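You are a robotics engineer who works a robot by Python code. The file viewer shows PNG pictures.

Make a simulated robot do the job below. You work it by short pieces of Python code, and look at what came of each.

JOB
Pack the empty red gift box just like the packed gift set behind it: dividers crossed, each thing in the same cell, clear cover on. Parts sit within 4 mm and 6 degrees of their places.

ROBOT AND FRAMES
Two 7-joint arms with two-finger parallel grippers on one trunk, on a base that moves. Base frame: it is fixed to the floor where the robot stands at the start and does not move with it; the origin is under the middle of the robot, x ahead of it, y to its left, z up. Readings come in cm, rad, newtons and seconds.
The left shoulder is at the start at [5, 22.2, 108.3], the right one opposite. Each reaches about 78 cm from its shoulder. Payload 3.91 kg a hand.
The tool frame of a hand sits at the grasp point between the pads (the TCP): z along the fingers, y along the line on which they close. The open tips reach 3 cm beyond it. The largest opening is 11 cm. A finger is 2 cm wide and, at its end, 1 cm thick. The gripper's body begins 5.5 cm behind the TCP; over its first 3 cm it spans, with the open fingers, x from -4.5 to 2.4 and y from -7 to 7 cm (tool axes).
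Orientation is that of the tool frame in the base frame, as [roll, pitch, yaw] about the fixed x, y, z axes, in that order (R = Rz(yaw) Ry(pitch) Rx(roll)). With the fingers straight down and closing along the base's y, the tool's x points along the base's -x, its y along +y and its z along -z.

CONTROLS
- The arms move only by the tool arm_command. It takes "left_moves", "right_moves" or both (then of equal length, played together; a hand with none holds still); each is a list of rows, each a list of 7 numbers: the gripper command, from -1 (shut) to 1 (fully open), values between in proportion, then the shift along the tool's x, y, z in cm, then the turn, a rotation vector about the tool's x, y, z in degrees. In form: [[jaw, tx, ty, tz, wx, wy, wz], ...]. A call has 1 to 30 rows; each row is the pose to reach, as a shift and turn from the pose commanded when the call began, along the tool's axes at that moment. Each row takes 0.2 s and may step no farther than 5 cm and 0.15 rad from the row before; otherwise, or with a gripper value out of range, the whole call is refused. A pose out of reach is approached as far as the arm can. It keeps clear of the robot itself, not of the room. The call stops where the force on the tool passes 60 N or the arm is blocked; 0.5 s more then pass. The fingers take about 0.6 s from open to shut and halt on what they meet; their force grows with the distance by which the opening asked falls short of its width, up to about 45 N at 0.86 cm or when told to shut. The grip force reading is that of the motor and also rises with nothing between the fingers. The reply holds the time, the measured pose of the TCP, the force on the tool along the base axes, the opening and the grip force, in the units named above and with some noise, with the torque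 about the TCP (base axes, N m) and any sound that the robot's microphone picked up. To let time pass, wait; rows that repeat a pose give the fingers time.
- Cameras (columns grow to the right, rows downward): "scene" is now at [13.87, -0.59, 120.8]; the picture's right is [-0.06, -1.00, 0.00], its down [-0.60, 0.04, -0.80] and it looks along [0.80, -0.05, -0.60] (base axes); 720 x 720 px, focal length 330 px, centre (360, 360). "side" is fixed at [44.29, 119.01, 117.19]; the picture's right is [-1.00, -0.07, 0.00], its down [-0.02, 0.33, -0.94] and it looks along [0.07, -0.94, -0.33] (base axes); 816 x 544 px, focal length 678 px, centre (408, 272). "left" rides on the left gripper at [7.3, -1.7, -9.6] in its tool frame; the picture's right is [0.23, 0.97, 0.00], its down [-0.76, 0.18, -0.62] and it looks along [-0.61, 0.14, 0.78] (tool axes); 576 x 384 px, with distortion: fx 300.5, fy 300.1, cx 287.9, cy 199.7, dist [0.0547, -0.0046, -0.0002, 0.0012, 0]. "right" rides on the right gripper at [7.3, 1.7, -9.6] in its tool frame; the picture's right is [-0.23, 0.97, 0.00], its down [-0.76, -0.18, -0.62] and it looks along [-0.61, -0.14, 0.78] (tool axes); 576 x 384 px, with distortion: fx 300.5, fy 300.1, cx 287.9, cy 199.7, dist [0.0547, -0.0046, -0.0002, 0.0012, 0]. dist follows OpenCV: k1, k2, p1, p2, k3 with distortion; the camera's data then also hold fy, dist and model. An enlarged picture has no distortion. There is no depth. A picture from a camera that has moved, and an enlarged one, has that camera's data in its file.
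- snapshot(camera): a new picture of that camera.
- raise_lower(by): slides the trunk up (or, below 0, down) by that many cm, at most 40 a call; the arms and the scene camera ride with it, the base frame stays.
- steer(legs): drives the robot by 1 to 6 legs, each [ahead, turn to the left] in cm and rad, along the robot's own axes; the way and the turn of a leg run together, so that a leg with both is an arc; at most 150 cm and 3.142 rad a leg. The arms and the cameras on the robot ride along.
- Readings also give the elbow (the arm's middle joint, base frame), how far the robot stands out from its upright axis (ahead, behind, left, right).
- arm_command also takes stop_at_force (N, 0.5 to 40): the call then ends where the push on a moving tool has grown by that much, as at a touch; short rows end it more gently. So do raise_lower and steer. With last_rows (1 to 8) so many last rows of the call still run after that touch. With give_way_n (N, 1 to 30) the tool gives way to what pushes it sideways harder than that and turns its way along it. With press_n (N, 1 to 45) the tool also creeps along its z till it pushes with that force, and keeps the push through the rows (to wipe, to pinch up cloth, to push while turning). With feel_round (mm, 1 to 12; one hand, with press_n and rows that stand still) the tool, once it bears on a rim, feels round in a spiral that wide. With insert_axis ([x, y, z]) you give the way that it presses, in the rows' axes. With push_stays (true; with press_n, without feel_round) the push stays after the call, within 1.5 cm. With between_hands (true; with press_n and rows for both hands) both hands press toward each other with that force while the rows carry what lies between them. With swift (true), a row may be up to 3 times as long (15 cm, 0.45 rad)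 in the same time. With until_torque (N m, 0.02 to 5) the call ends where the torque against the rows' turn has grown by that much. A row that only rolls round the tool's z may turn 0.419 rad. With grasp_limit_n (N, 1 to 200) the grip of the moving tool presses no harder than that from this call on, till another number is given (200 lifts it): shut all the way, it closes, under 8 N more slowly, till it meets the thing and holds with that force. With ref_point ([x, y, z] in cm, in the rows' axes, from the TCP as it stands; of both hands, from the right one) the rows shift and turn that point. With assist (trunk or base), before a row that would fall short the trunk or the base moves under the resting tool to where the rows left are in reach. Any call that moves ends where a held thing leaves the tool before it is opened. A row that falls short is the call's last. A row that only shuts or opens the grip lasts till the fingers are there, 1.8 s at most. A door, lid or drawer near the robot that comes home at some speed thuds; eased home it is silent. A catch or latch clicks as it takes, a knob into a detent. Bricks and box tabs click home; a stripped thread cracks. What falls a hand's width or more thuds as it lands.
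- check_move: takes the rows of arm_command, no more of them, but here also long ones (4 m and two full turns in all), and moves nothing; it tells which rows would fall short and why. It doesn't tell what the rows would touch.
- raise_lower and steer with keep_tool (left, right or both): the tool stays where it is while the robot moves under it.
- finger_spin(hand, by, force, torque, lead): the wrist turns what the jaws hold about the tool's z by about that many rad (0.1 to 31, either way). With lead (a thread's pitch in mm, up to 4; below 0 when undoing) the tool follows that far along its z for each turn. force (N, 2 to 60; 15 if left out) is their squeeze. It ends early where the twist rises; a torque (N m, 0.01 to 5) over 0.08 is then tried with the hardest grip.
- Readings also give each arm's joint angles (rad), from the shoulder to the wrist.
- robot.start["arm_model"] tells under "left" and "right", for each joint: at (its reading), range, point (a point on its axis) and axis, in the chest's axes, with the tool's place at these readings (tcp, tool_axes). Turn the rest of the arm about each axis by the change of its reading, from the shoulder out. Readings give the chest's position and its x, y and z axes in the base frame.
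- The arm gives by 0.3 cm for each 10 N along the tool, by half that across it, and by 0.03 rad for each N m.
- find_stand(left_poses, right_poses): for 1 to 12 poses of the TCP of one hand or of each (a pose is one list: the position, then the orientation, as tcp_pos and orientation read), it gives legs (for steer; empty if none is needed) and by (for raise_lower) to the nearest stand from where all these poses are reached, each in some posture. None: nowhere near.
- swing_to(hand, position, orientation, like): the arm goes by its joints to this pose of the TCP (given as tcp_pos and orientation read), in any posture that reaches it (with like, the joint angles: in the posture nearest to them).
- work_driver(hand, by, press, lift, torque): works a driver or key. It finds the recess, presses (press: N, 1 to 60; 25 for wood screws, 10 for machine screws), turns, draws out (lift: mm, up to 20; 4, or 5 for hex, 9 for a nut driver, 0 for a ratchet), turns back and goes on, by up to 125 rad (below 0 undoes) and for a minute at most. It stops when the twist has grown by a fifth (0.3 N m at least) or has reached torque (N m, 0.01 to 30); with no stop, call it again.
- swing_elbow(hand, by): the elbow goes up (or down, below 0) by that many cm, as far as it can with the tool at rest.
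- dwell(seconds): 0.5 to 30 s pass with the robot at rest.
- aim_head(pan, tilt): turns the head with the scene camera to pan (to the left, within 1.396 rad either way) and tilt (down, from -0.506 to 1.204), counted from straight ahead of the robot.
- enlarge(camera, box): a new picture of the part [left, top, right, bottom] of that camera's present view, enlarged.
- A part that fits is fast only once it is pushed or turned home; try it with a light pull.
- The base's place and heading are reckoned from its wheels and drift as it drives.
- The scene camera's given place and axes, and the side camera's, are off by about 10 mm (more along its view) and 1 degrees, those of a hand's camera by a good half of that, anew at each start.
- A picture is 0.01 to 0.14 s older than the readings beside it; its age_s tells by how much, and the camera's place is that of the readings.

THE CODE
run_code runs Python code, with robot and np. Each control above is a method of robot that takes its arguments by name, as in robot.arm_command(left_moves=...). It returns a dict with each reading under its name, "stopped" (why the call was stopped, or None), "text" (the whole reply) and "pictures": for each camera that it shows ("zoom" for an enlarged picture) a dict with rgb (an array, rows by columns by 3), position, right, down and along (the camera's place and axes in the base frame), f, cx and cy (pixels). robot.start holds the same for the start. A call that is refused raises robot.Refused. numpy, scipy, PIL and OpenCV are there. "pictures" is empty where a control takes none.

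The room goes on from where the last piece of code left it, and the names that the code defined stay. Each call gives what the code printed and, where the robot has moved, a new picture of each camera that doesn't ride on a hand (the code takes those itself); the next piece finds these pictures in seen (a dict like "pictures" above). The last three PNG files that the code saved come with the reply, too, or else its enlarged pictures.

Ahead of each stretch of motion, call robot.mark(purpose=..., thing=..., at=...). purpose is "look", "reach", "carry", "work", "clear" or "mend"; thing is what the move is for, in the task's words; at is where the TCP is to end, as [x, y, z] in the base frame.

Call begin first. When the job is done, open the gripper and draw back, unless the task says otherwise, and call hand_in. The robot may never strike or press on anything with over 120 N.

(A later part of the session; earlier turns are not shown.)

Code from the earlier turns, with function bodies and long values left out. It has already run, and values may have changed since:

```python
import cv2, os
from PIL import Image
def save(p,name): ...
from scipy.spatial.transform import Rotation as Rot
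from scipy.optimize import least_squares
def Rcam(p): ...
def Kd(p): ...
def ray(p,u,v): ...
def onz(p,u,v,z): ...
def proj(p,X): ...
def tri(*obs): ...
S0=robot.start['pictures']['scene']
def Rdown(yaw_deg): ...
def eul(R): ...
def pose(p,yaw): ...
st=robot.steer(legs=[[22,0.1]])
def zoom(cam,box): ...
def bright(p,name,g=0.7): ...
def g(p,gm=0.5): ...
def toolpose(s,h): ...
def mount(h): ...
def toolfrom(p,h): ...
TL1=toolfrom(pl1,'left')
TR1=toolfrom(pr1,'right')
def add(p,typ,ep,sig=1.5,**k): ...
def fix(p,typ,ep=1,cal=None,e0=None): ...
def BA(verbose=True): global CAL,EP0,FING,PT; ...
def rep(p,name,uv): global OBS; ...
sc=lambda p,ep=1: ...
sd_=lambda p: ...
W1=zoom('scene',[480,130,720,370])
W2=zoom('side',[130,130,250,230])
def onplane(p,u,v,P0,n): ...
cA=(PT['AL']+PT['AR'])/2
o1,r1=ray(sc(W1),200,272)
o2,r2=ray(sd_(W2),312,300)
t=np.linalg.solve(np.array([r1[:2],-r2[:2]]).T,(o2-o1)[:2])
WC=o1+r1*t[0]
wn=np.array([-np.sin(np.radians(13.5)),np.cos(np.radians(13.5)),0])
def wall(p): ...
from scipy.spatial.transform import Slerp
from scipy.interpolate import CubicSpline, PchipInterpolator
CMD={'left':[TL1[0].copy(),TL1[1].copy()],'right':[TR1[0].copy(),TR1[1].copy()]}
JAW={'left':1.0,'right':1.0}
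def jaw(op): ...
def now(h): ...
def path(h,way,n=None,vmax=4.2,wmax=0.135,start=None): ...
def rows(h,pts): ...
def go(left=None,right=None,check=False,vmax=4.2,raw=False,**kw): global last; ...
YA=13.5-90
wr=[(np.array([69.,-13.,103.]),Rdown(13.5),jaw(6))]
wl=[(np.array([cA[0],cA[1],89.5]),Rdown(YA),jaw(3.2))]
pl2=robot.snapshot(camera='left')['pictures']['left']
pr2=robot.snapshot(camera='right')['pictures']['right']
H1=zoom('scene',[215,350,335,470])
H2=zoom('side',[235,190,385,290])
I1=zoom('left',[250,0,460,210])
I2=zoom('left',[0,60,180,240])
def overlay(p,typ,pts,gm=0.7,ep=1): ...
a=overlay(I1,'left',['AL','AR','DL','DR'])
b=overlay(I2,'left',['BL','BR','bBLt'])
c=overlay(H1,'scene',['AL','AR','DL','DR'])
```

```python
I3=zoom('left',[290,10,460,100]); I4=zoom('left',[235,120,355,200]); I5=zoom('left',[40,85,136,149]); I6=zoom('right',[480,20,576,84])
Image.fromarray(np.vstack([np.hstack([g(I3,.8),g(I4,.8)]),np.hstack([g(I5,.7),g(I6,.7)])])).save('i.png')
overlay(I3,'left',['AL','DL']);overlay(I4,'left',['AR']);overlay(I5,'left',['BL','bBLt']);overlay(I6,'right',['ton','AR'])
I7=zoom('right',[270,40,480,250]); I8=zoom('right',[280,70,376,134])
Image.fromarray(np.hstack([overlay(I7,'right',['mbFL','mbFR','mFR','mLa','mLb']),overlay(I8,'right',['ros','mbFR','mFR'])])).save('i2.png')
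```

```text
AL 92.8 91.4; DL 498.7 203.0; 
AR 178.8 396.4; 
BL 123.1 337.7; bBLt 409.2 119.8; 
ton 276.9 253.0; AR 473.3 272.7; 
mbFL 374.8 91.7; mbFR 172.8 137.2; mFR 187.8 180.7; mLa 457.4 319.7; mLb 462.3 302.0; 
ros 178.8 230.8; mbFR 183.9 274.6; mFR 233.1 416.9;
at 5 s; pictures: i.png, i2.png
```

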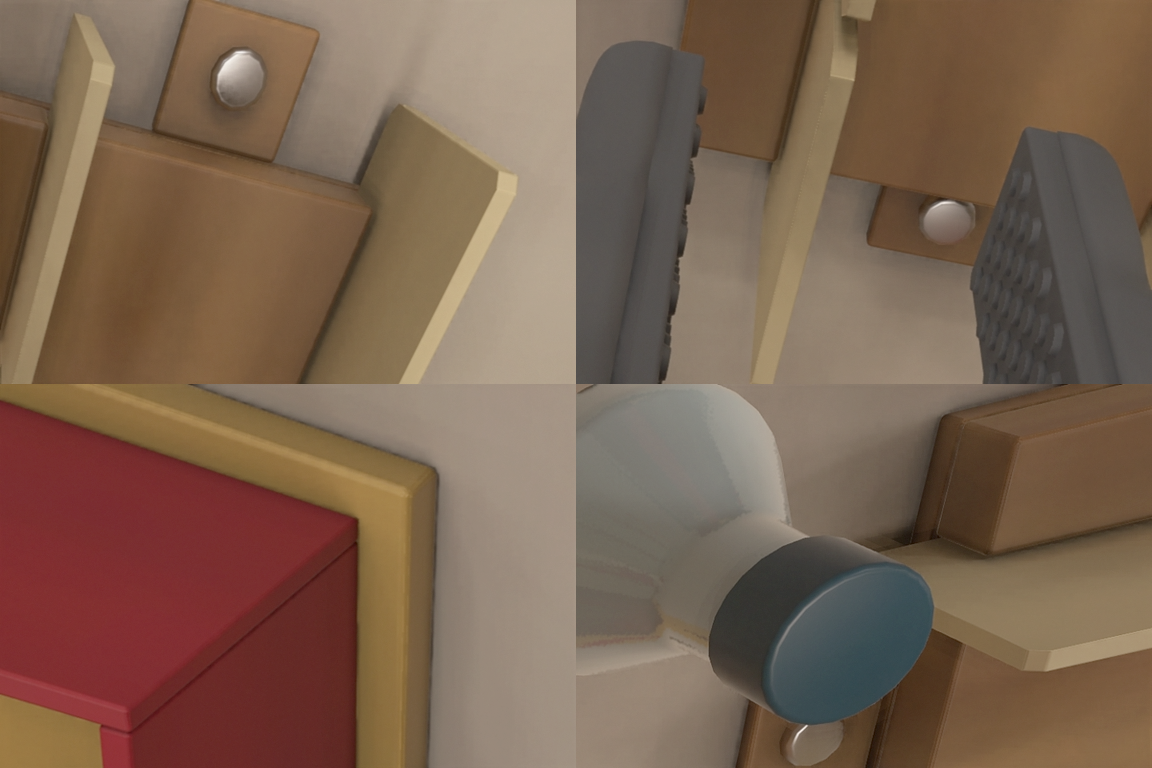

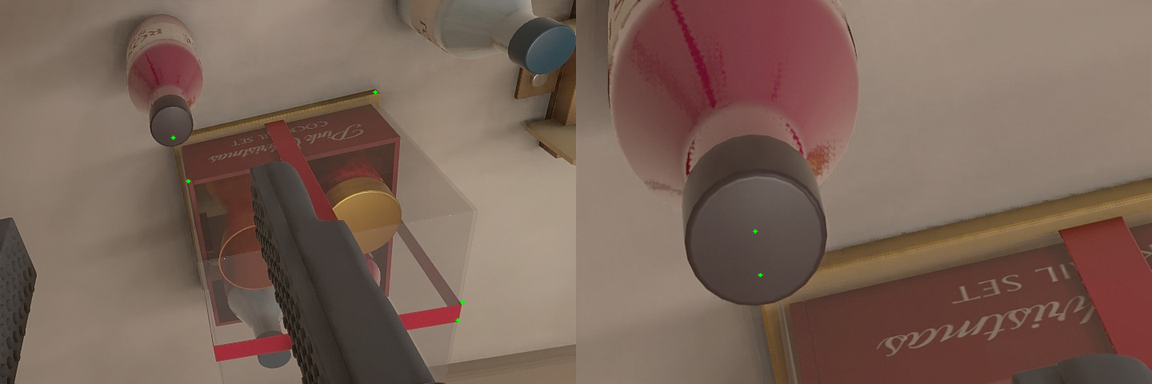

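```python
add(I3,'left',1,2.0,AL=(100,82),DL=(505,195)); add(I1,'left',1,1.5,AR=(139,365)); add(I5,'left',1,2.5,BL=(131,331),bBLt=(409,113))
add(I6,'right',1,2.5,ton=(274,256),AR=(473,276)); add(I8,'right',1,2.5,ros=(180,236)); add(I7,'right',1,1.5,mLa=(459,321),mLb=(461,303),mbFL=(375,94))
add(H1,'scene',1,AL=(119,459),AR=(564,400.5),DL=(145,290),DR=(550,242))
TL2=toolfrom(pl2,'left')
BA()
cA=(PT['AL']+PT['AR'])/2; cB=(PT['DL']+PT['DR'])/2
yawof=lambda a,b: np.degrees(np.arctan2(-(a-b)[0],(a-b)[1]))
print(cA,cB,yawof(PT['AL'],PT['AR']),yawof(PT['DL'],PT['DR']))
```

```text
scene [0.489 0.47  0.913] [ 0.15   0.117 -0.455] sd [0.061 0.067 0.099] [0.078 0.085 0.083]
side [0.408 0.016 0.42 ] [ 0.264 -0.439 -0.066] sd [0.245 0.31  0.215] [0.144 0.122 0.115]
left [-0.086  0.136 -0.593] [-0.133 -0.183 -0.309] sd [0.037 0.047 0.088] [0.103 0.104 0.086]
right [-0.147 -0.552  0.059] [-0.958  0.138  0.09 ] sd [0.031 0.046 0.086] [0.085 0.09  0.066]
[-0.183  0.028  0.003] [0.957 5.51  2.995] rms 0.5100660976723055
out ('scene', 1, 'ton', 454, 531) [-0.546  2.94 ]
out ('right', 1, 'ton', 441, 68) [0.377 3.304]
out ('left', 0, 'BL', 179, 192) [0.263 2.784]
fing [ 0.971 -1.429  1.036 -0.961 -1.126 -0.316 -0.775  1.471 -1.962  0.591 -0.206  0.388  0.45   0.421  0.951 -2.363  1.401 -0.661  0.059 -0.26  -0.486 -0.977]
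AL [67.136 20.967 83.699] [0.031 0.034 0.091]
AR [69.635 10.623 83.692] [0.033 0.034 0.085]
BL [56.764  8.974 83.499] [0.031 0.032 0.076]
BR [57.796 -2.749 83.513] [0.048 0.039 0.088]
DL [72.947 22.335 83.687] [0.04  0.038 0.097]
DR [75.445 12.002 83.669] [0.046 0.038 0.093]
FL [45.083  7.899 83.477] [0.051 0.046 0.087]
FR [46.125 -3.777 83.509] [0.055 0.044 0.091]
Pa [ 55.256 -16.005  90.844] [0.063 0.055 0.098]
Pa0 [ 55.255 -15.987  77.995] [0.089 0.074 0.148]
Pb [ 54.356 -16.67   90.864] [0.062 0.055 0.098]
Pb0 [ 54.401 -16.728  77.96 ] [0.085 0.075 0.146]
Qa [ 63.056 -16.879  90.852] [0.073 0.059 0.102]
Qb [ 63.776 -17.761  90.891] [0.074 0.062 0.103]
Ra [ 62.845 -25.571  90.883] [0.088 0.104 0.124]
Rb [ 61.927 -26.308  90.844] [0.088 0.109 0.125]
Ta [ 54.155 -25.393  90.859] [0.087 0.111 0.129]
Tb [ 53.411 -24.402  90.898] [0.083 0.105 0.126]
bBLt [57.202  9.568 78.686] [0.034 0.047 0.088]
bFLb [44.46   8.398 77.972] [0.051 0.052 0.091]
bFLt [44.465  8.376 78.652] [0.051 0.049 0.09 ]
bow [ 58.679 -21.283  92.662] [0.143 0.182 0.208]
mBL [85.321  4.378 83.523] [0.076 0.06  0.109]
mFR [76.742 -9.756 83.553] [0.082 0.059 0.111]
mFa [76.234 -3.69  90.711] [0.912 0.122 0.685]
mFb [75.497 -4.756 91.435] [0.897 0.147 0.671]
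mLa [80.135  3.396 91.632] [0.063 0.047 0.098]
mLb [78.957  3.131 91.644] [0.06  0.043 0.096]
mbBL [85.677  5.049 78.732] [0.075 0.065 0.11 ]
mbFL [73.388  1.748 78.604] [0.058 0.051 0.099]
mbFR [ 76.281 -10.342  78.68 ] [0.082 0.069 0.114]
ros [ 70.97  -11.334  89.24 ] [0.052 0.032 0.097]
ton [67.808  3.535 89.169] [0.039 0.031 0.086]
[68.386 15.795 83.696] [74.196 17.169 83.678] 13.578770457929721 13.588226132951414
at 5 s; pictures: none, as the robot has not moved
```

```python
def sync(h):
    T=now(h); CMD[h]=[T[0],T[1]]; return T
def shut(h,j=-1.0,n=1,**kw):
    global last
    last=robot.arm_command(**{h+'_moves':[[j,0,0,0,0,0,0]]*n},**kw); JAW[h]=j
    print('stopped',last['stopped'],'open',last[h+'_opening'],'grip',last[h+'_grip_force'],'F',last[h+'_contact_force'],'Tq',last[h+'_ft_torque'],now(h)[0])
    return last
sync('left')
YA=13.58-90
go([(np.array([cA[0],cA[1],84.75]),Rdown(YA),jaw(1.8))],vmax=2.0)
shut('left')
TA=now('left'); print(TA[1].T@(cA-TA[0]))
J1=zoom('scene',[215,365,335,485]); Image.fromarray(overlay(J1,'scene',['AL','AR','DL','DR'])).save('j1.png')
J2=zoom('side',[235,215,385,315]); Image.fromarray(overlay(J2,'side',['AL','AR','DL','DR'])).save('j2.png')
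```

```text
rows 3 stopped: None t 6.6
left at [68.428 15.697 84.786] err [ 0.042 -0.098  0.036] [ 0.258 -0.095  0.192] F [0.3, 0.3, -0.5] Tq [0.0, -0.01, 0.02] open 1.79 grip 0.0 elbow [50.37, 38.07, 106.96] wall 85.6 q [1.539, 0.457, -1.665, 1.524, 1.545, -1.464, -0.367]
chest [21.46, 1.23, 108.19]
stopped None open 0.19 grip 45.2 F [1.7, 0.6, 1.0] Tq [0.02, -0.12, -0.05] [68.196 15.754 84.854]
[-0.011  0.189  1.159]
AL 114.4 356.6; AR 562.2 298.1; DL 141.4 187.5; DR 548.8 139.6; 
AL 404.2 275.6; AR 397.4 168.0; DL 190.0 286.5; DR 201.9 177.5;
at 7 s; pictures: scene, side, j1.png, j2.png
```

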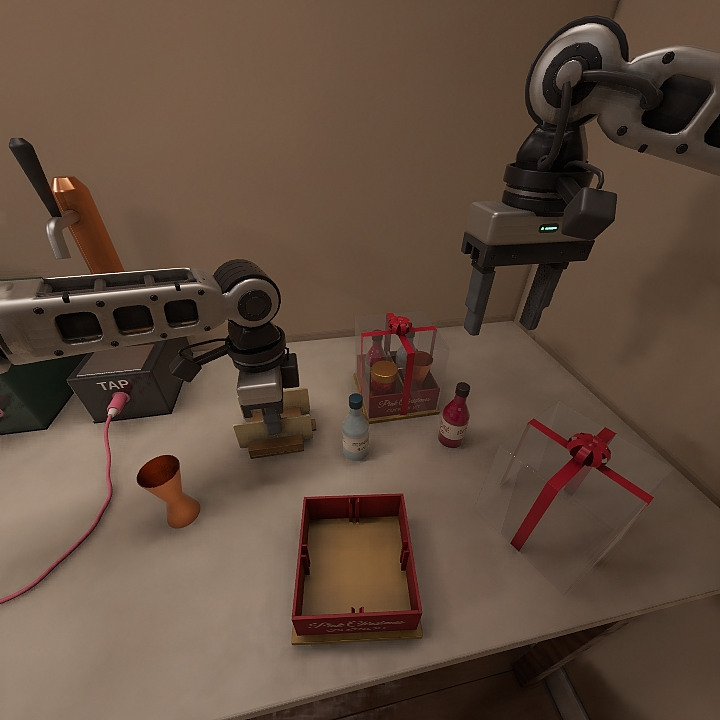

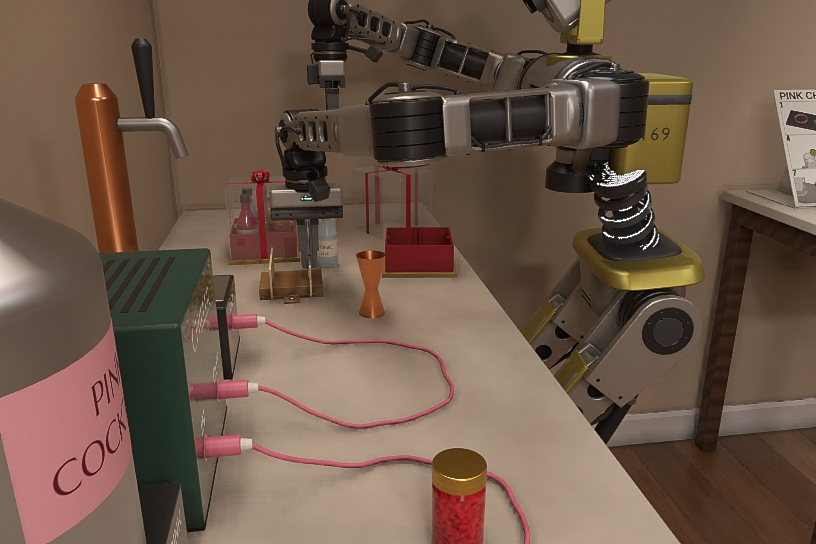

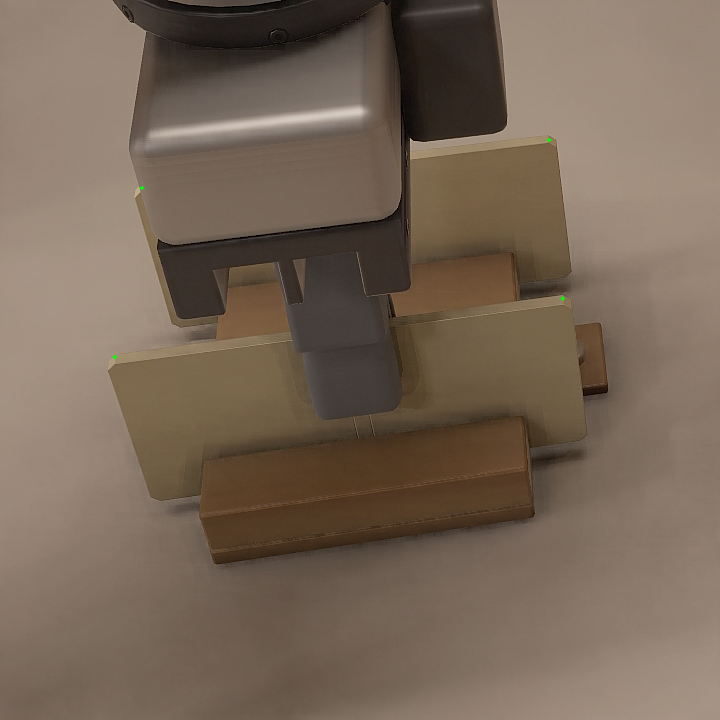

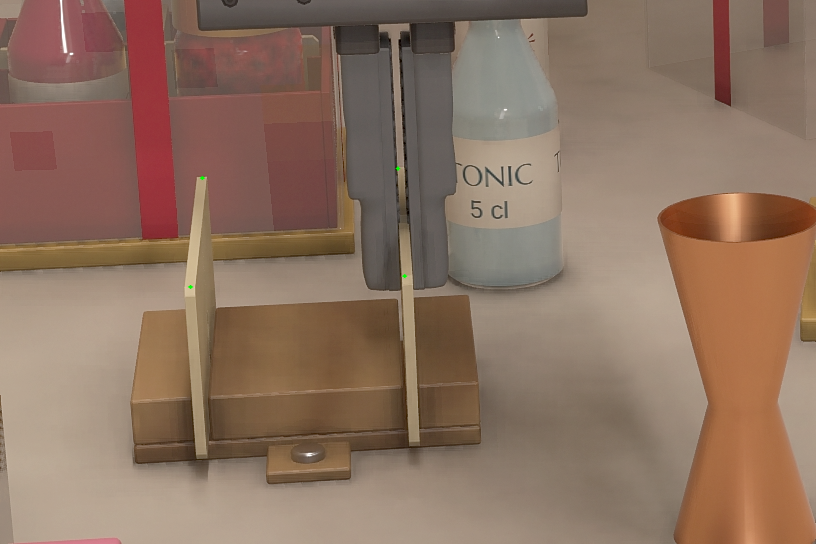

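```python
BC=(PT['FL']+PT['FR']+PT['BL']+PT['BR'])/4; BY=5.1; print(BC)
robot.mark(purpose='carry',thing='slot-up divider',at=[float(BC[0]),float(BC[1]),85.0])
p0=CMD['left'][0]
up=[(p0+[0,0,dz],Rdown(YA),-1.) for dz in (0.6,1.6,3.2)]
rest=path('left',[(np.array([66.5,15.3,91.6]),Rdown(YA),-1),(np.array([59.5,11.5,92.3]),Rdown(-80),-1),(np.array([BC[0],BC[1],91.6]),Rdown(BY-90),-1)],start=up[-1][:2],vmax=3.6)
pts=up+rest+[(np.array([BC[0],BC[1],90.5]),Rdown(BY-90),-1.)]
go(pts,raw=True)
K1=zoom('scene',[270,450,450,630]); bright(K1,'k1.png')
K2=zoom('side',[350,185,486,276]); bright(K2,'k2.png')
pl3=robot.snapshot(camera='left')['pictures']['left']; bright(pl3,'k3.png')
```

```text
[51.442  2.587 83.499]
rows 12 stopped: None t 10.0
left at [51.362  2.453 90.409] err [-0.08  -0.134 -0.091] [ 0.168 -0.225  0.361] F [-0.9, 0.3, -0.2] Tq [0.01, -0.01, 0.02] open 0.19 grip 45.1 elbow [52.8, 31.36, 110.28] wall 78.6 q [1.639, 0.215, -1.581, 2.021, 1.628, -1.548, 0.225]
chest [21.46, 1.23, 108.2]
at 10 s; pictures: scene, side, k1.png, k2.png, k3.png
```

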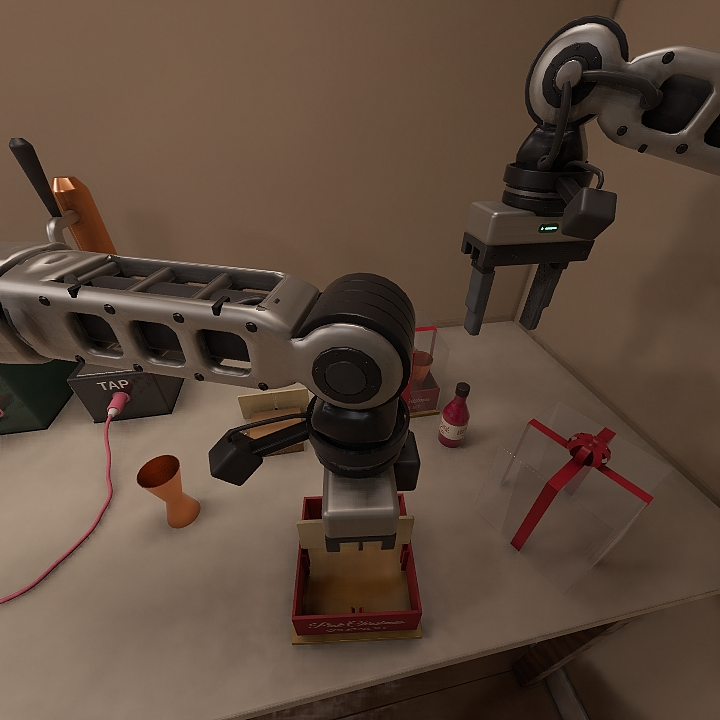

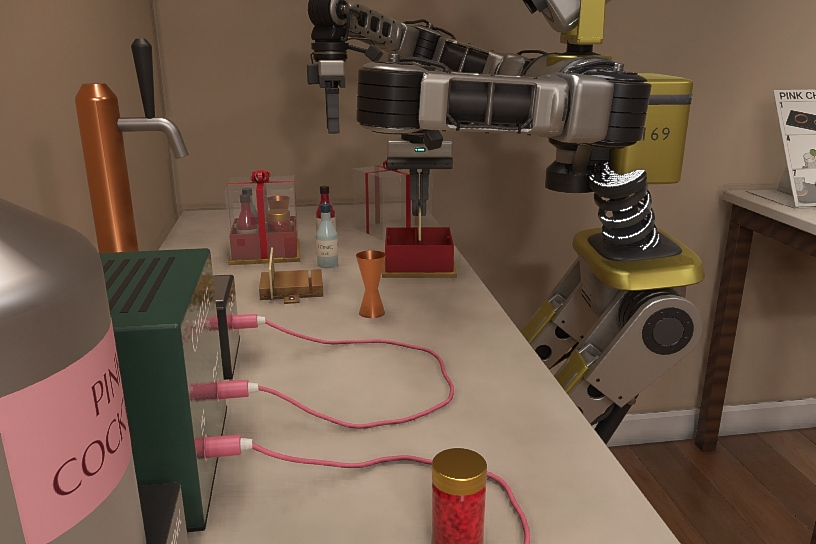

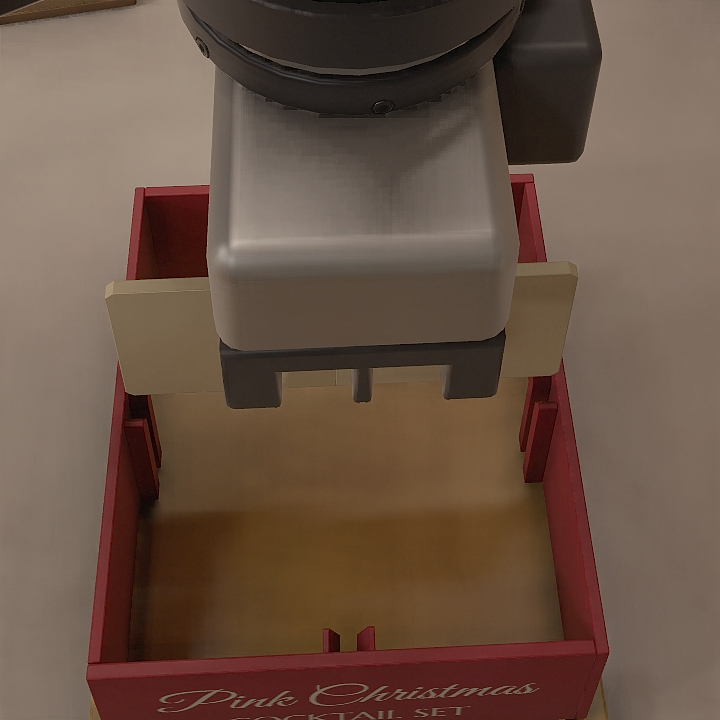

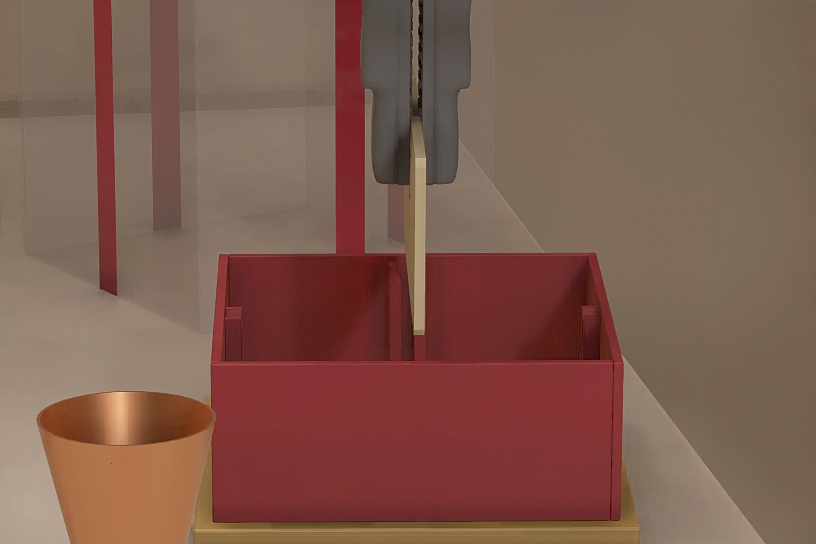

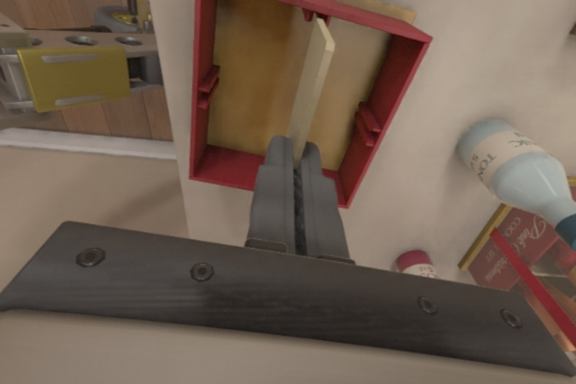

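```python
def Rz(d): return Rot.from_euler('z',d,degrees=True).as_matrix()
def fitrel(obs,boxobs,x0,R0):
    """obs: (pic,typ,local pt,u,v); boxobs: (pic,typ,name,u,v): per picture pixel offsets are removed with the box corners"""
    off={}
    for p,t,n,u,v in boxobs: off.setdefault(id(p),[]).append(np.array([u,v])-proj(fix(p,t),PT[n])[0])
    for k in off: print('off',np.array(off[k]).round(1).tolist()); off[k]=np.mean(off[k],0)
    def res(x):
        R=Rot.from_rotvec(x[3:]).as_matrix()@R0
        return np.concatenate([proj(fix(p,t),x[:3]+R@np.array(X))[0]+off.get(id(p),0)-[u,v] for p,t,X,u,v in obs]+[x[3:]/0.03])
    s=least_squares(res,np.r_[x0,0,0,0]); print('res',res(s.x).round(1))
    return s.x[:3],np.degrees(s.x[3:])
# divider frame: origin bottom middle, x across, y along, z up
obs=[(K1,'scene',(-.15,5.3,5.2),114,293),(K1,'scene',(-.15,-5.3,5.2),569,273),(K1,'scene',(-.15,5.3,0),129,394),(K1,'scene',(-.15,-5.3,0),553,374),
     (K2,'side',(0,5.3,0),419.5,335),(K2,'side',(0,5.3,5.2),420,152)]
bo=[(K1,'scene','BL',136,188),(K1,'scene','BR',533,174),(K1,'scene','FR',609,653),(K1,'scene','FL',87,678),(K2,'side','BL',211,363),(K2,'side','BR',220,254),(K2,'side','FR',596,253),(K2,'side','FL',623,363)]
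X,w=fitrel(obs,bo,BC+[0,0,.6],Rz(BY)); print(X,w,'in box',Rz(BY).T@(X-BC))
```

```text
off [[0.6, 1.2], [-0.8, 0.2], [0.6, -0.2], [0.6, 0.1]]
off [[0.8, -0.6], [0.3, 0.8], [0.4, 0.9], [0.3, 0.5]]
res [-1.5 -0.8  0.9 -0.4  4.8  0.2 -4.5  1.  -0.1 -2.9  1.   2.3  0.1 -0.1  0.3]
[51.411  2.568 84.231] [ 0.142 -0.228  0.474] in box [-0.032 -0.016  0.731]
at 10 s; pictures: none, as the robot has not moved
```

```python
p0,R0=CMD['left']; R1=Rz(-0.3)@R0
pts=[(p0+[0.03,0.02,-dz],R1,-1.) for dz in list(np.arange(0.5,5.1,0.5))+[5.25,5.45,5.6,5.75]]
go(pts,raw=True,stop_at_force=6)
print(last['text'])
K1=zoom('scene',[270,470,450,650]); bright(K1,'k1.png')
K2=zoom('side',[350,195,486,286]); Image.fromarray(overlay(K2,'side',['FL','FR','BL','BR',BC+Rz(BY)@[0,5.3,0.36]])).save('k2.png')
```

```text
rows 14 stopped: stopped in row 14 (left hand): the force on the tool changed by as much as was asked; the commanded pose now lies on the row's line, as far along as the tool got t 13.7
left at [51.326  2.488 85.036] err [-0.146 -0.119  0.286] [ 0.286 -0.278  0.058] F [0.6, -0.6, 0.3] Tq [0.06, 0.01, 0.01] open 0.19 grip 45.0 elbow [53.03, 31.13, 107.33] wall 78.3 q [1.555, 0.209, -1.7, 2.011, 1.497, -1.463, 0.218]
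chest [21.45, 1.23, 108.19]
t: 13.7
left_tcp_pos: [51.34, 2.79, 85.02]
left_orientation: [3.137, -0.003, 1.658]
left_contact_force: [0.6, -0.6, 0.3]
left_ft_torque: [0.06, 0.01, 0.01]
left_opening: 0.19
left_grip_force: 45.0
left_joint angles: [1.555, 0.209, -1.7, 2.011, 1.497, -1.463, 0.218]
left_elbow: [53.03, 31.13, 107.33]
right_tcp_pos: [69.18, -12.99, 102.89]
right_orientation: [3.14, 0.002, -2.909]
right_contact_force: [0.5, -0.3, 0.0]
right_ft_torque: [-0.02, -0.02, 0.01]
right_opening: 6.02
right_grip_force: 0.1
right_joint angles: [1.854, 0.723, -1.511, 1.621, -1.342, 1.801, -2.337]
right_elbow: [53.5, -36.26, 114.78]
left joints allow a turn about the tool's z of: [3.142, -2.793]
trunk travel left (down, up): [-32.3, 15.9]
robot x, y, heading: [21.55, 0.98, 0.106]
stands out: [50.6, 29.3, 32.2, 46.8]
chest position: [21.45, 1.23, 108.19]
chest axes: [[0.9944, 0.1054, 0.0], [-0.1054, 0.9944, 0.0], [0.0, 0.0, 1.0]]
head pan, tilt: [-0.059, 0.648]
stopped in row 14 (left hand): the force on the tool changed by as much as was asked; the commanded pose now lies on the row's line, as far along as the tool got
FL 622.7 302.7; FR 595.6 192.3; BL 210.2 303.8; BR 219.7 193.4;
at 14 s; pictures: scene, side, k1.png, k2.png
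```

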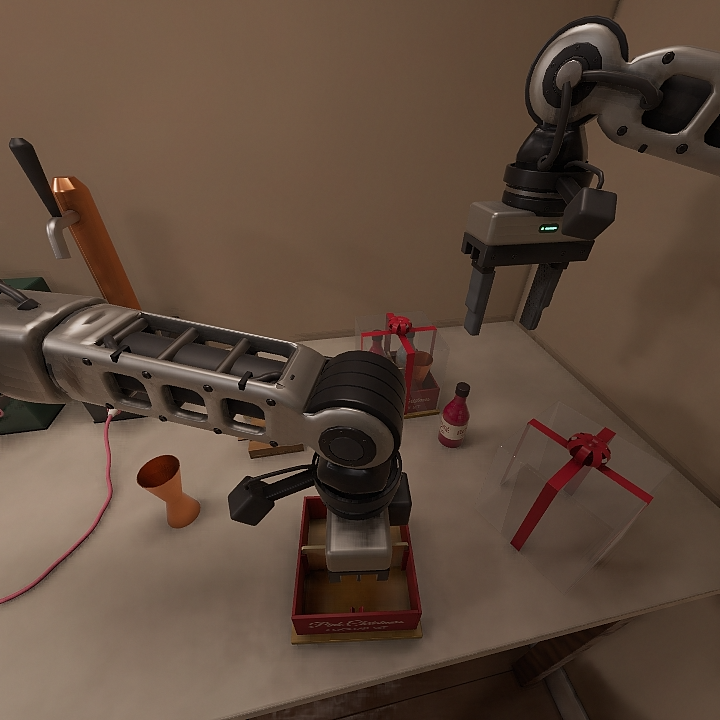

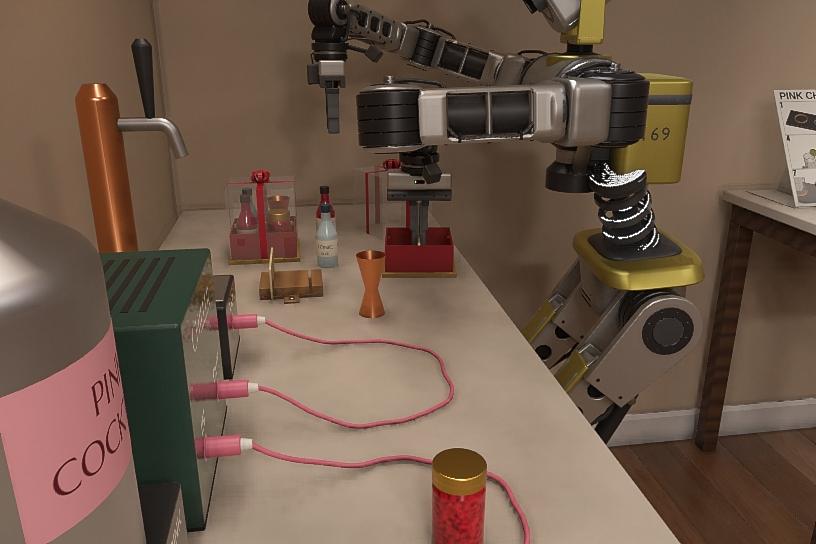

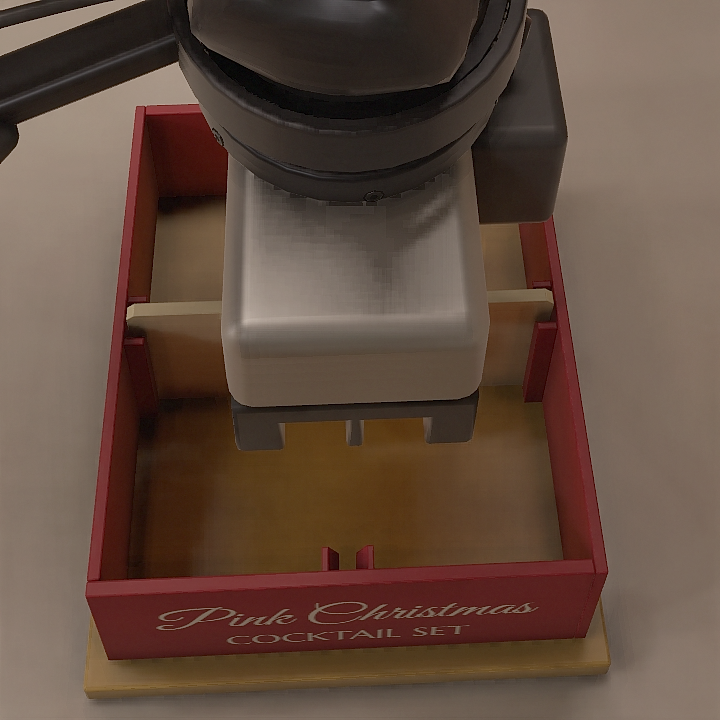

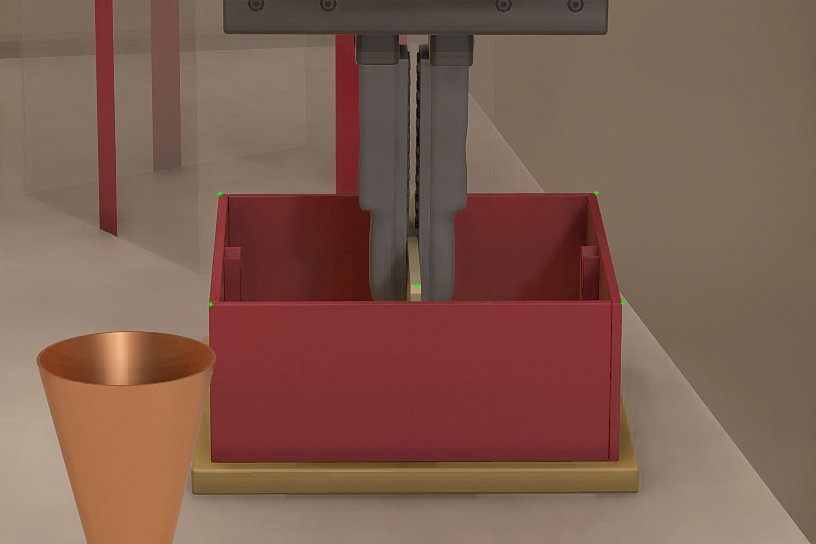

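```python
CMD['left']=[np.array([51.45,2.61,85.0]),R1]
robot.mark(purpose='clear',thing='slot-up divider',at=[51.45,2.61,88.5])
p0=CMD['left'][0]
go([(p0,R1,jaw(1.6)),(p0+[0,0,0.3],R1,jaw(2.0)),(p0+[0,0,2.0],R1,jaw(2.2)),(p0+[0,0,4.0],R1,jaw(2.4))],raw=True)
eB=PT['DL']-PT['DR']; eB/=np.linalg.norm(eB); gB=cB+1.7*eB
robot.mark(purpose='reach',thing='slot-down divider',at=[float(gB[0]),float(gB[1]),84.75])
go([(np.array([57.,9.5,92.]),Rdown(-82),jaw(2.6)),(np.array([69.,17.5,91.5]),Rdown(YA),jaw(2.6)),(np.array([gB[0],gB[1],88.3]),Rdown(YA),jaw(2.6))])
J1=zoom('scene',[215,350,335,470]); Image.fromarray(overlay(J1,'scene',['DL','DR'])).save('j1.png')
J2=zoom('side',[215,205,365,305]); Image.fromarray(overlay(J2,'side',['DL','DR',gB+[0,0,1.6]])).save('j2.png')
K1=zoom('scene',[275,485,440,650]); Image.fromarray(overlay(K1,'scene',['FL','FR','BL','BR'])).save('k1.png')
```

```text
rows 4 stopped: None t 15.7
left at [51.343  2.551 88.893] err [-0.107 -0.059 -0.107] [ 0.219 -0.242  0.162] F [0.8, -0.1, 1.1] Tq [-0.02, -0.01, 0.01] open 2.42 grip 0.0 elbow [53.1, 31.09, 109.19] wall 78.2 q [1.618, 0.215, -1.616, 2.021, 1.593, -1.524, 0.216]
chest [21.45, 1.23, 108.2]
rows 9 stopped: None t 18.0
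left at [73.707 18.858 88.349] err [-0.09   0.037  0.049] [ 0.052 -0.078  0.12 ] F [-0.1, 0.2, 0.6] Tq [0.02, 0.02, 0.03] open 2.6 grip 0.2 elbow [51.04, 36.77, 108.0] wall 84.2 q [1.581, 0.412, -1.609, 1.257, 1.59, -1.541, -0.592]
chest [21.49, 1.2, 107.99]
DL 141.4 274.7; DR 549.1 226.9; 
DL 298.8 340.9; DR 310.7 231.9; 
FL 72.3 584.4; FR 642.7 557.4; BL 125.8 48.6; BR 561.0 34.4;
at 18 s; pictures: scene, side, j1.png, j2.png, k1.png
```

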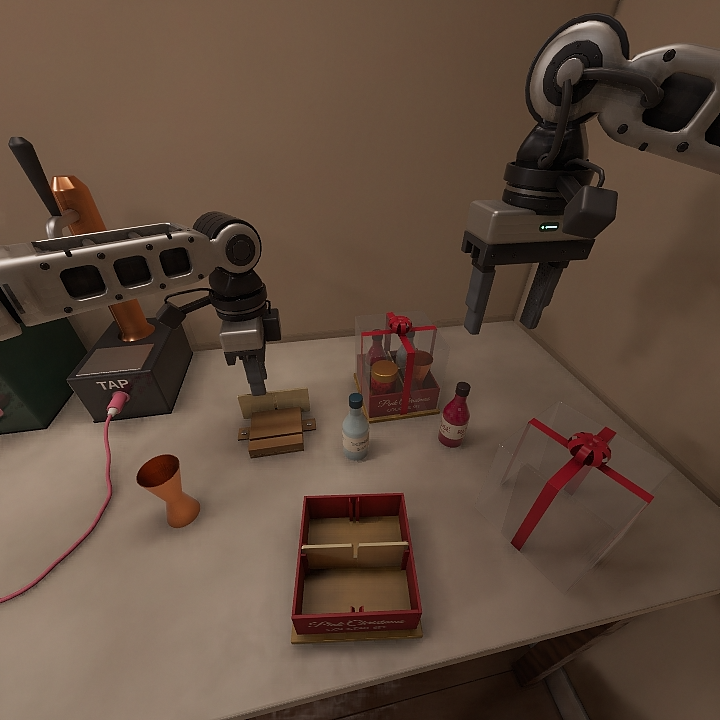

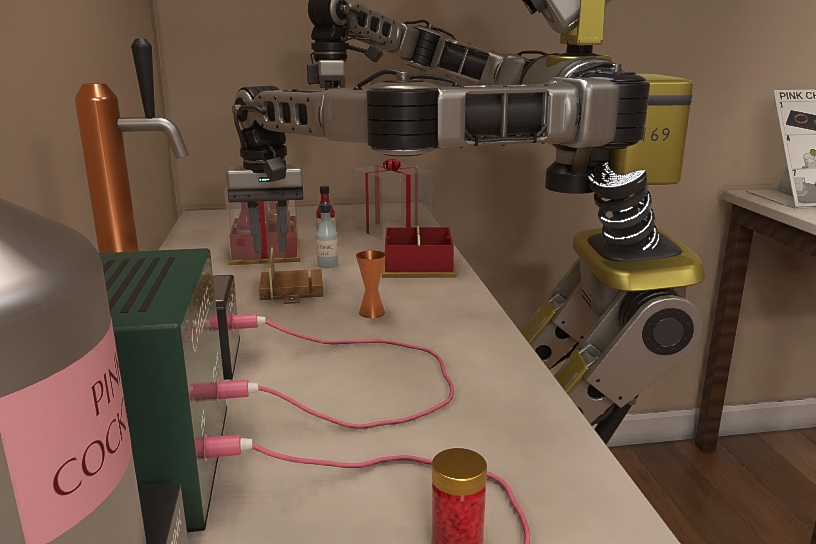

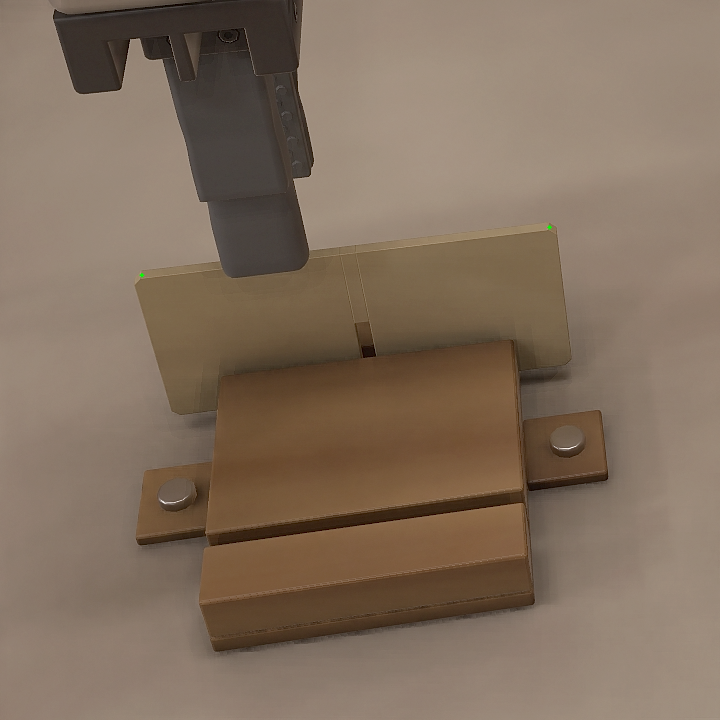

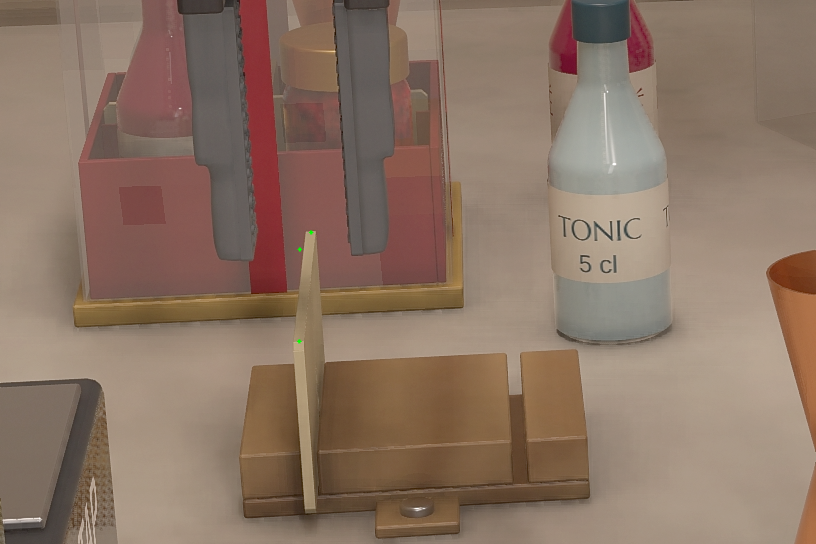

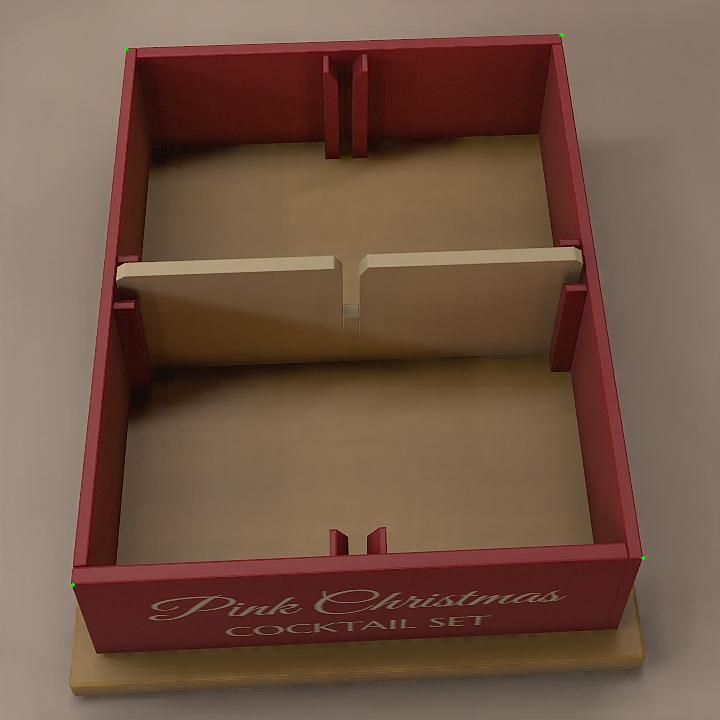

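```python
go([(np.array([gB[0]+0.05,gB[1],84.75]),Rdown(YA),jaw(1.5))],vmax=2.0)
shut('left')
BC=BC+[0.03,0,0]
tB=BC-1.7*Rz(BY)[:,0]
robot.mark(purpose='carry',thing='slot-down divider',at=[float(tB[0]),float(tB[1]),85.0])
p0=CMD['left'][0]
up=[(p0+[0,0,dz],Rdown(YA),-1.) for dz in (0.6,1.6,3.2)]
rest=path('left',[(np.array([71.,19.,91.8]),Rdown(-70),-1),(np.array([59.,14.,93.]),Rdown(-32),-1),(np.array([tB[0],tB[1],92.]),Rdown(BY),-1)],start=up[-1][:2],vmax=3.6)
pts=up+rest+[(np.array([tB[0],tB[1],90.8]),Rdown(BY),-1.)]
go(pts,raw=True)
K1=zoom('scene',[270,470,450,650]); bright(K1,'k1.png')
K2=zoom('side',[350,185,486,276]); bright(K2,'k2.png')
pl4=robot.snapshot(camera='left')['pictures']['left']; K3=zoom('left',[170,0,470,230]); Image.fromarray(np.hstack([g(pl4,.7),g(K3,.7)])).save('k3.png')
```

```text
rows 2 stopped: None t 18.8
left at [73.854 18.723 85.007] err [ 0.007 -0.098  0.257] [ 0.176 -0.13   0.194] F [0.0, 0.7, -0.3] Tq [0.02, 0.03, -0.03] open 1.51 grip 0.0 elbow [51.27, 36.38, 106.41] wall 83.8 q [1.518, 0.403, -1.623, 1.241, 1.546, -1.485, -0.595]
chest [21.5, 1.19, 107.99]
stopped None open 0.17 grip 45.4 F [0.6, 0.5, 0.5] Tq [0.04, 0.01, 0.02] [73.866 18.744 84.988]
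rows 17 stopped: None t 23.2
left at [49.652  2.255 90.707] err [-0.127 -0.181 -0.093] [ 0.178 -0.24   0.204] F [-0.2, 0.1, -0.6] Tq [0.01, 0.01, 0.01] open 0.17 grip 44.9 elbow [53.06, 30.75, 112.14] wall 77.9 q [1.695, 0.199, -1.627, 2.068, 1.66, -1.491, 1.848]
chest [21.48, 1.1, 108.4]
at 23 s; pictures: scene, side, k1.png, k2.png, k3.png
```

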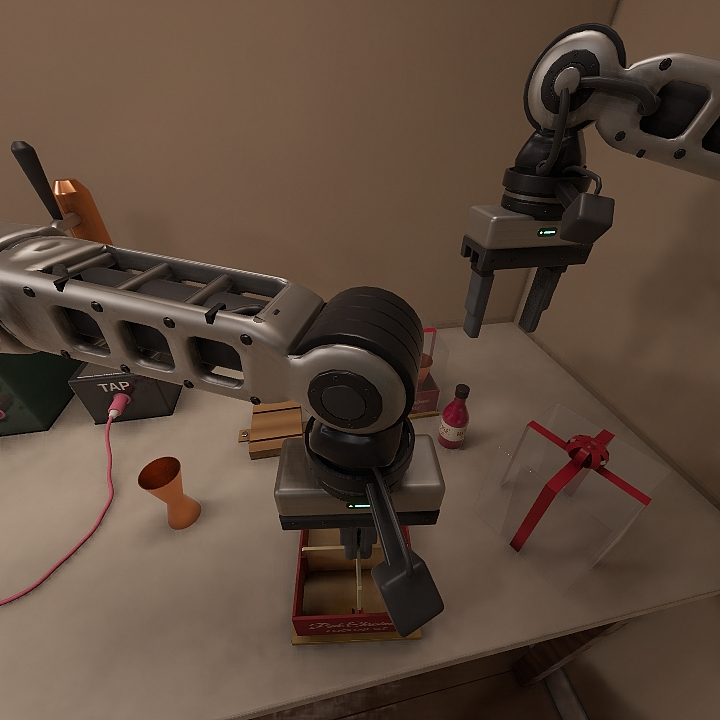

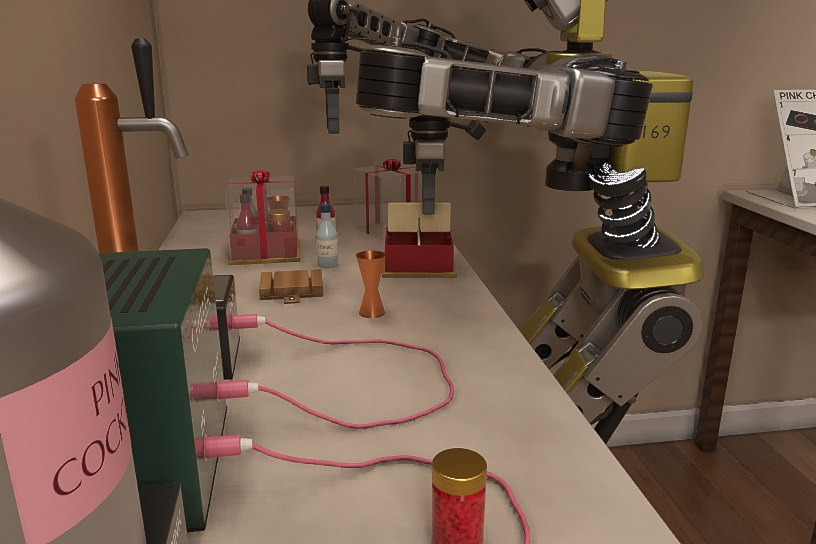

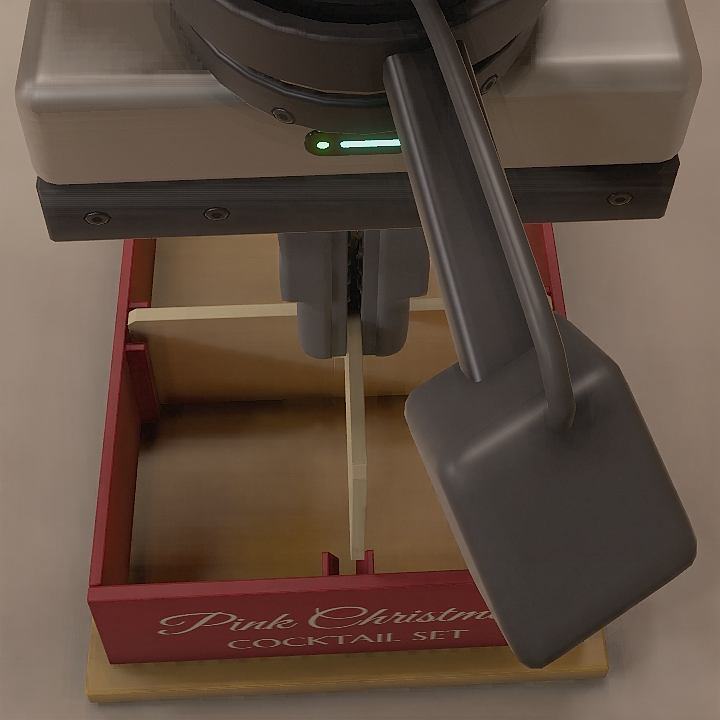

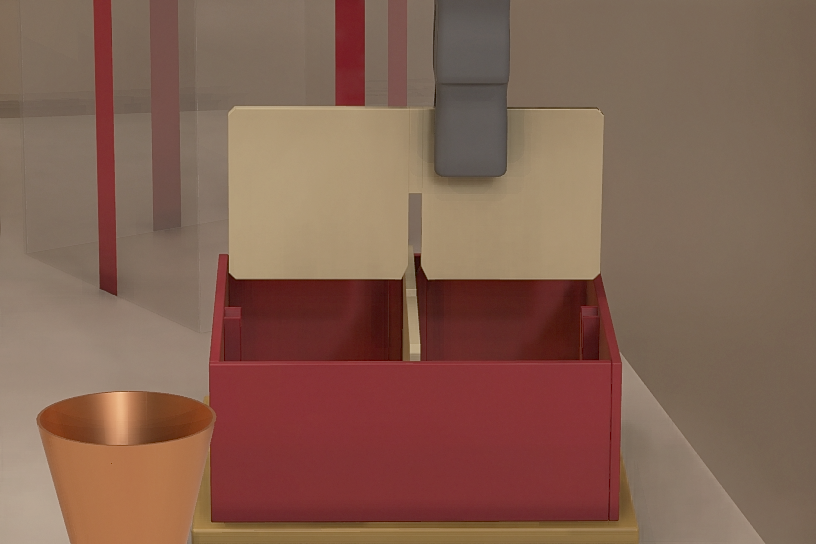

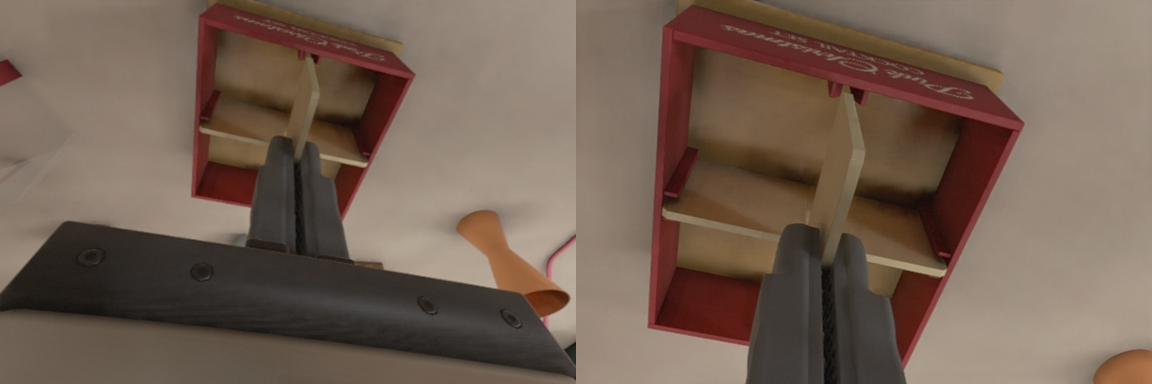

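```python
obs=[(K1,'scene',(-5.3,0,5.2),359,464),(K1,'scene',(-5.5,0,0.2),357.5,559),
     (K2,'side',(5.3,.15,0),235,279),(K2,'side',(-5.3,.15,0),594,279),(K2,'side',(5.3,.15,5.2),235,110),(K2,'side',(-5.3,.15,5.2),597,110),
     (K3,'left',(-5.3,0,5.2),857-576,157),(K3,'left',(-5.5,0,0.2),847-576,94),(K3,'left',(-0.4,0,0),813-576,213)]
bo=[(K1,'scene','FL',88,601),(K1,'scene','bFLt',86,693),(K2,'side','BL',209.5,363),(K2,'side','BR',219,254),(K2,'side','FL',621,363),(K3,'left','FL',1024-576,124),(K3,'left','FR',665-576,26),(K3,'left','BR',648-576,327)]
X,w=fitrel(obs[:-1],bo,BC+[0,0,.6],Rz(BY)); B0=(PT['FL']+PT['FR']+PT['BL']+PT['BR'])/4; print(X,w,'in box',Rz(BY).T@(X-B0))
X,w=fitrel(obs,bo,BC+[0,0,.6],Rz(BY)); print(X,w,'in box',Rz(BY).T@(X-B0))
K4=zoom('left',[255,40,375,170]); Image.fromarray(overlay(K4,'left',[X+Rz(BY)@v for v in ([-.4,0,0],[-5.3,0,5.2],[-5.5,0,.2],[-2.7,0,5.2])])).save('k4.png')
K5=zoom('scene',[300,520,420,640]); Image.fromarray(overlay(K5,'scene',[X+Rz(BY)@v for v in ([-.4,0,0],[-5.3,0,5.2],[-5.5,0,.2],[-2.7,0,5.2])])).save('k5.png')
```

```text
off [[0.2, -1.1], [-0.1, -3.5]]
off [[-0.7, -0.6], [-0.7, 0.8], [-1.7, 0.5]]
off [[-0.1, -0.4], [4.0, -2.1], [1.6, -2.8]]
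res [-0.7  0.5  0.1 -0.3  1.1  0.9 -1.5  1.3  0.9 -1.3  0.3 -0.5 -0.9  2.   0.1 -1.7 -0.  -0.3  0.5]
[51.353  2.452 84.293] [-0.052 -0.52   0.836] in box [-0.101 -0.126  0.793]
off [[0.2, -1.1], [-0.1, -3.5]]
off [[-0.7, -0.6], [-0.7, 0.8], [-1.7, 0.5]]
off [[-0.1, -0.4], [4.0, -2.1], [1.6, -2.8]]
res [-0.4  0.7 -0.5  4.1  4.   2.8  0.9  1.9  1.1  1.2  0.1 -0.1 -1.2  1.7  1.3 -4.3 -7.2 20.7  0.   0.2 -0.9]
[51.29   2.239 84.195] [ 0.035  0.374 -1.499] in box [-0.182 -0.333  0.696]
at 23 s; pictures: k4.png, k5.png
```

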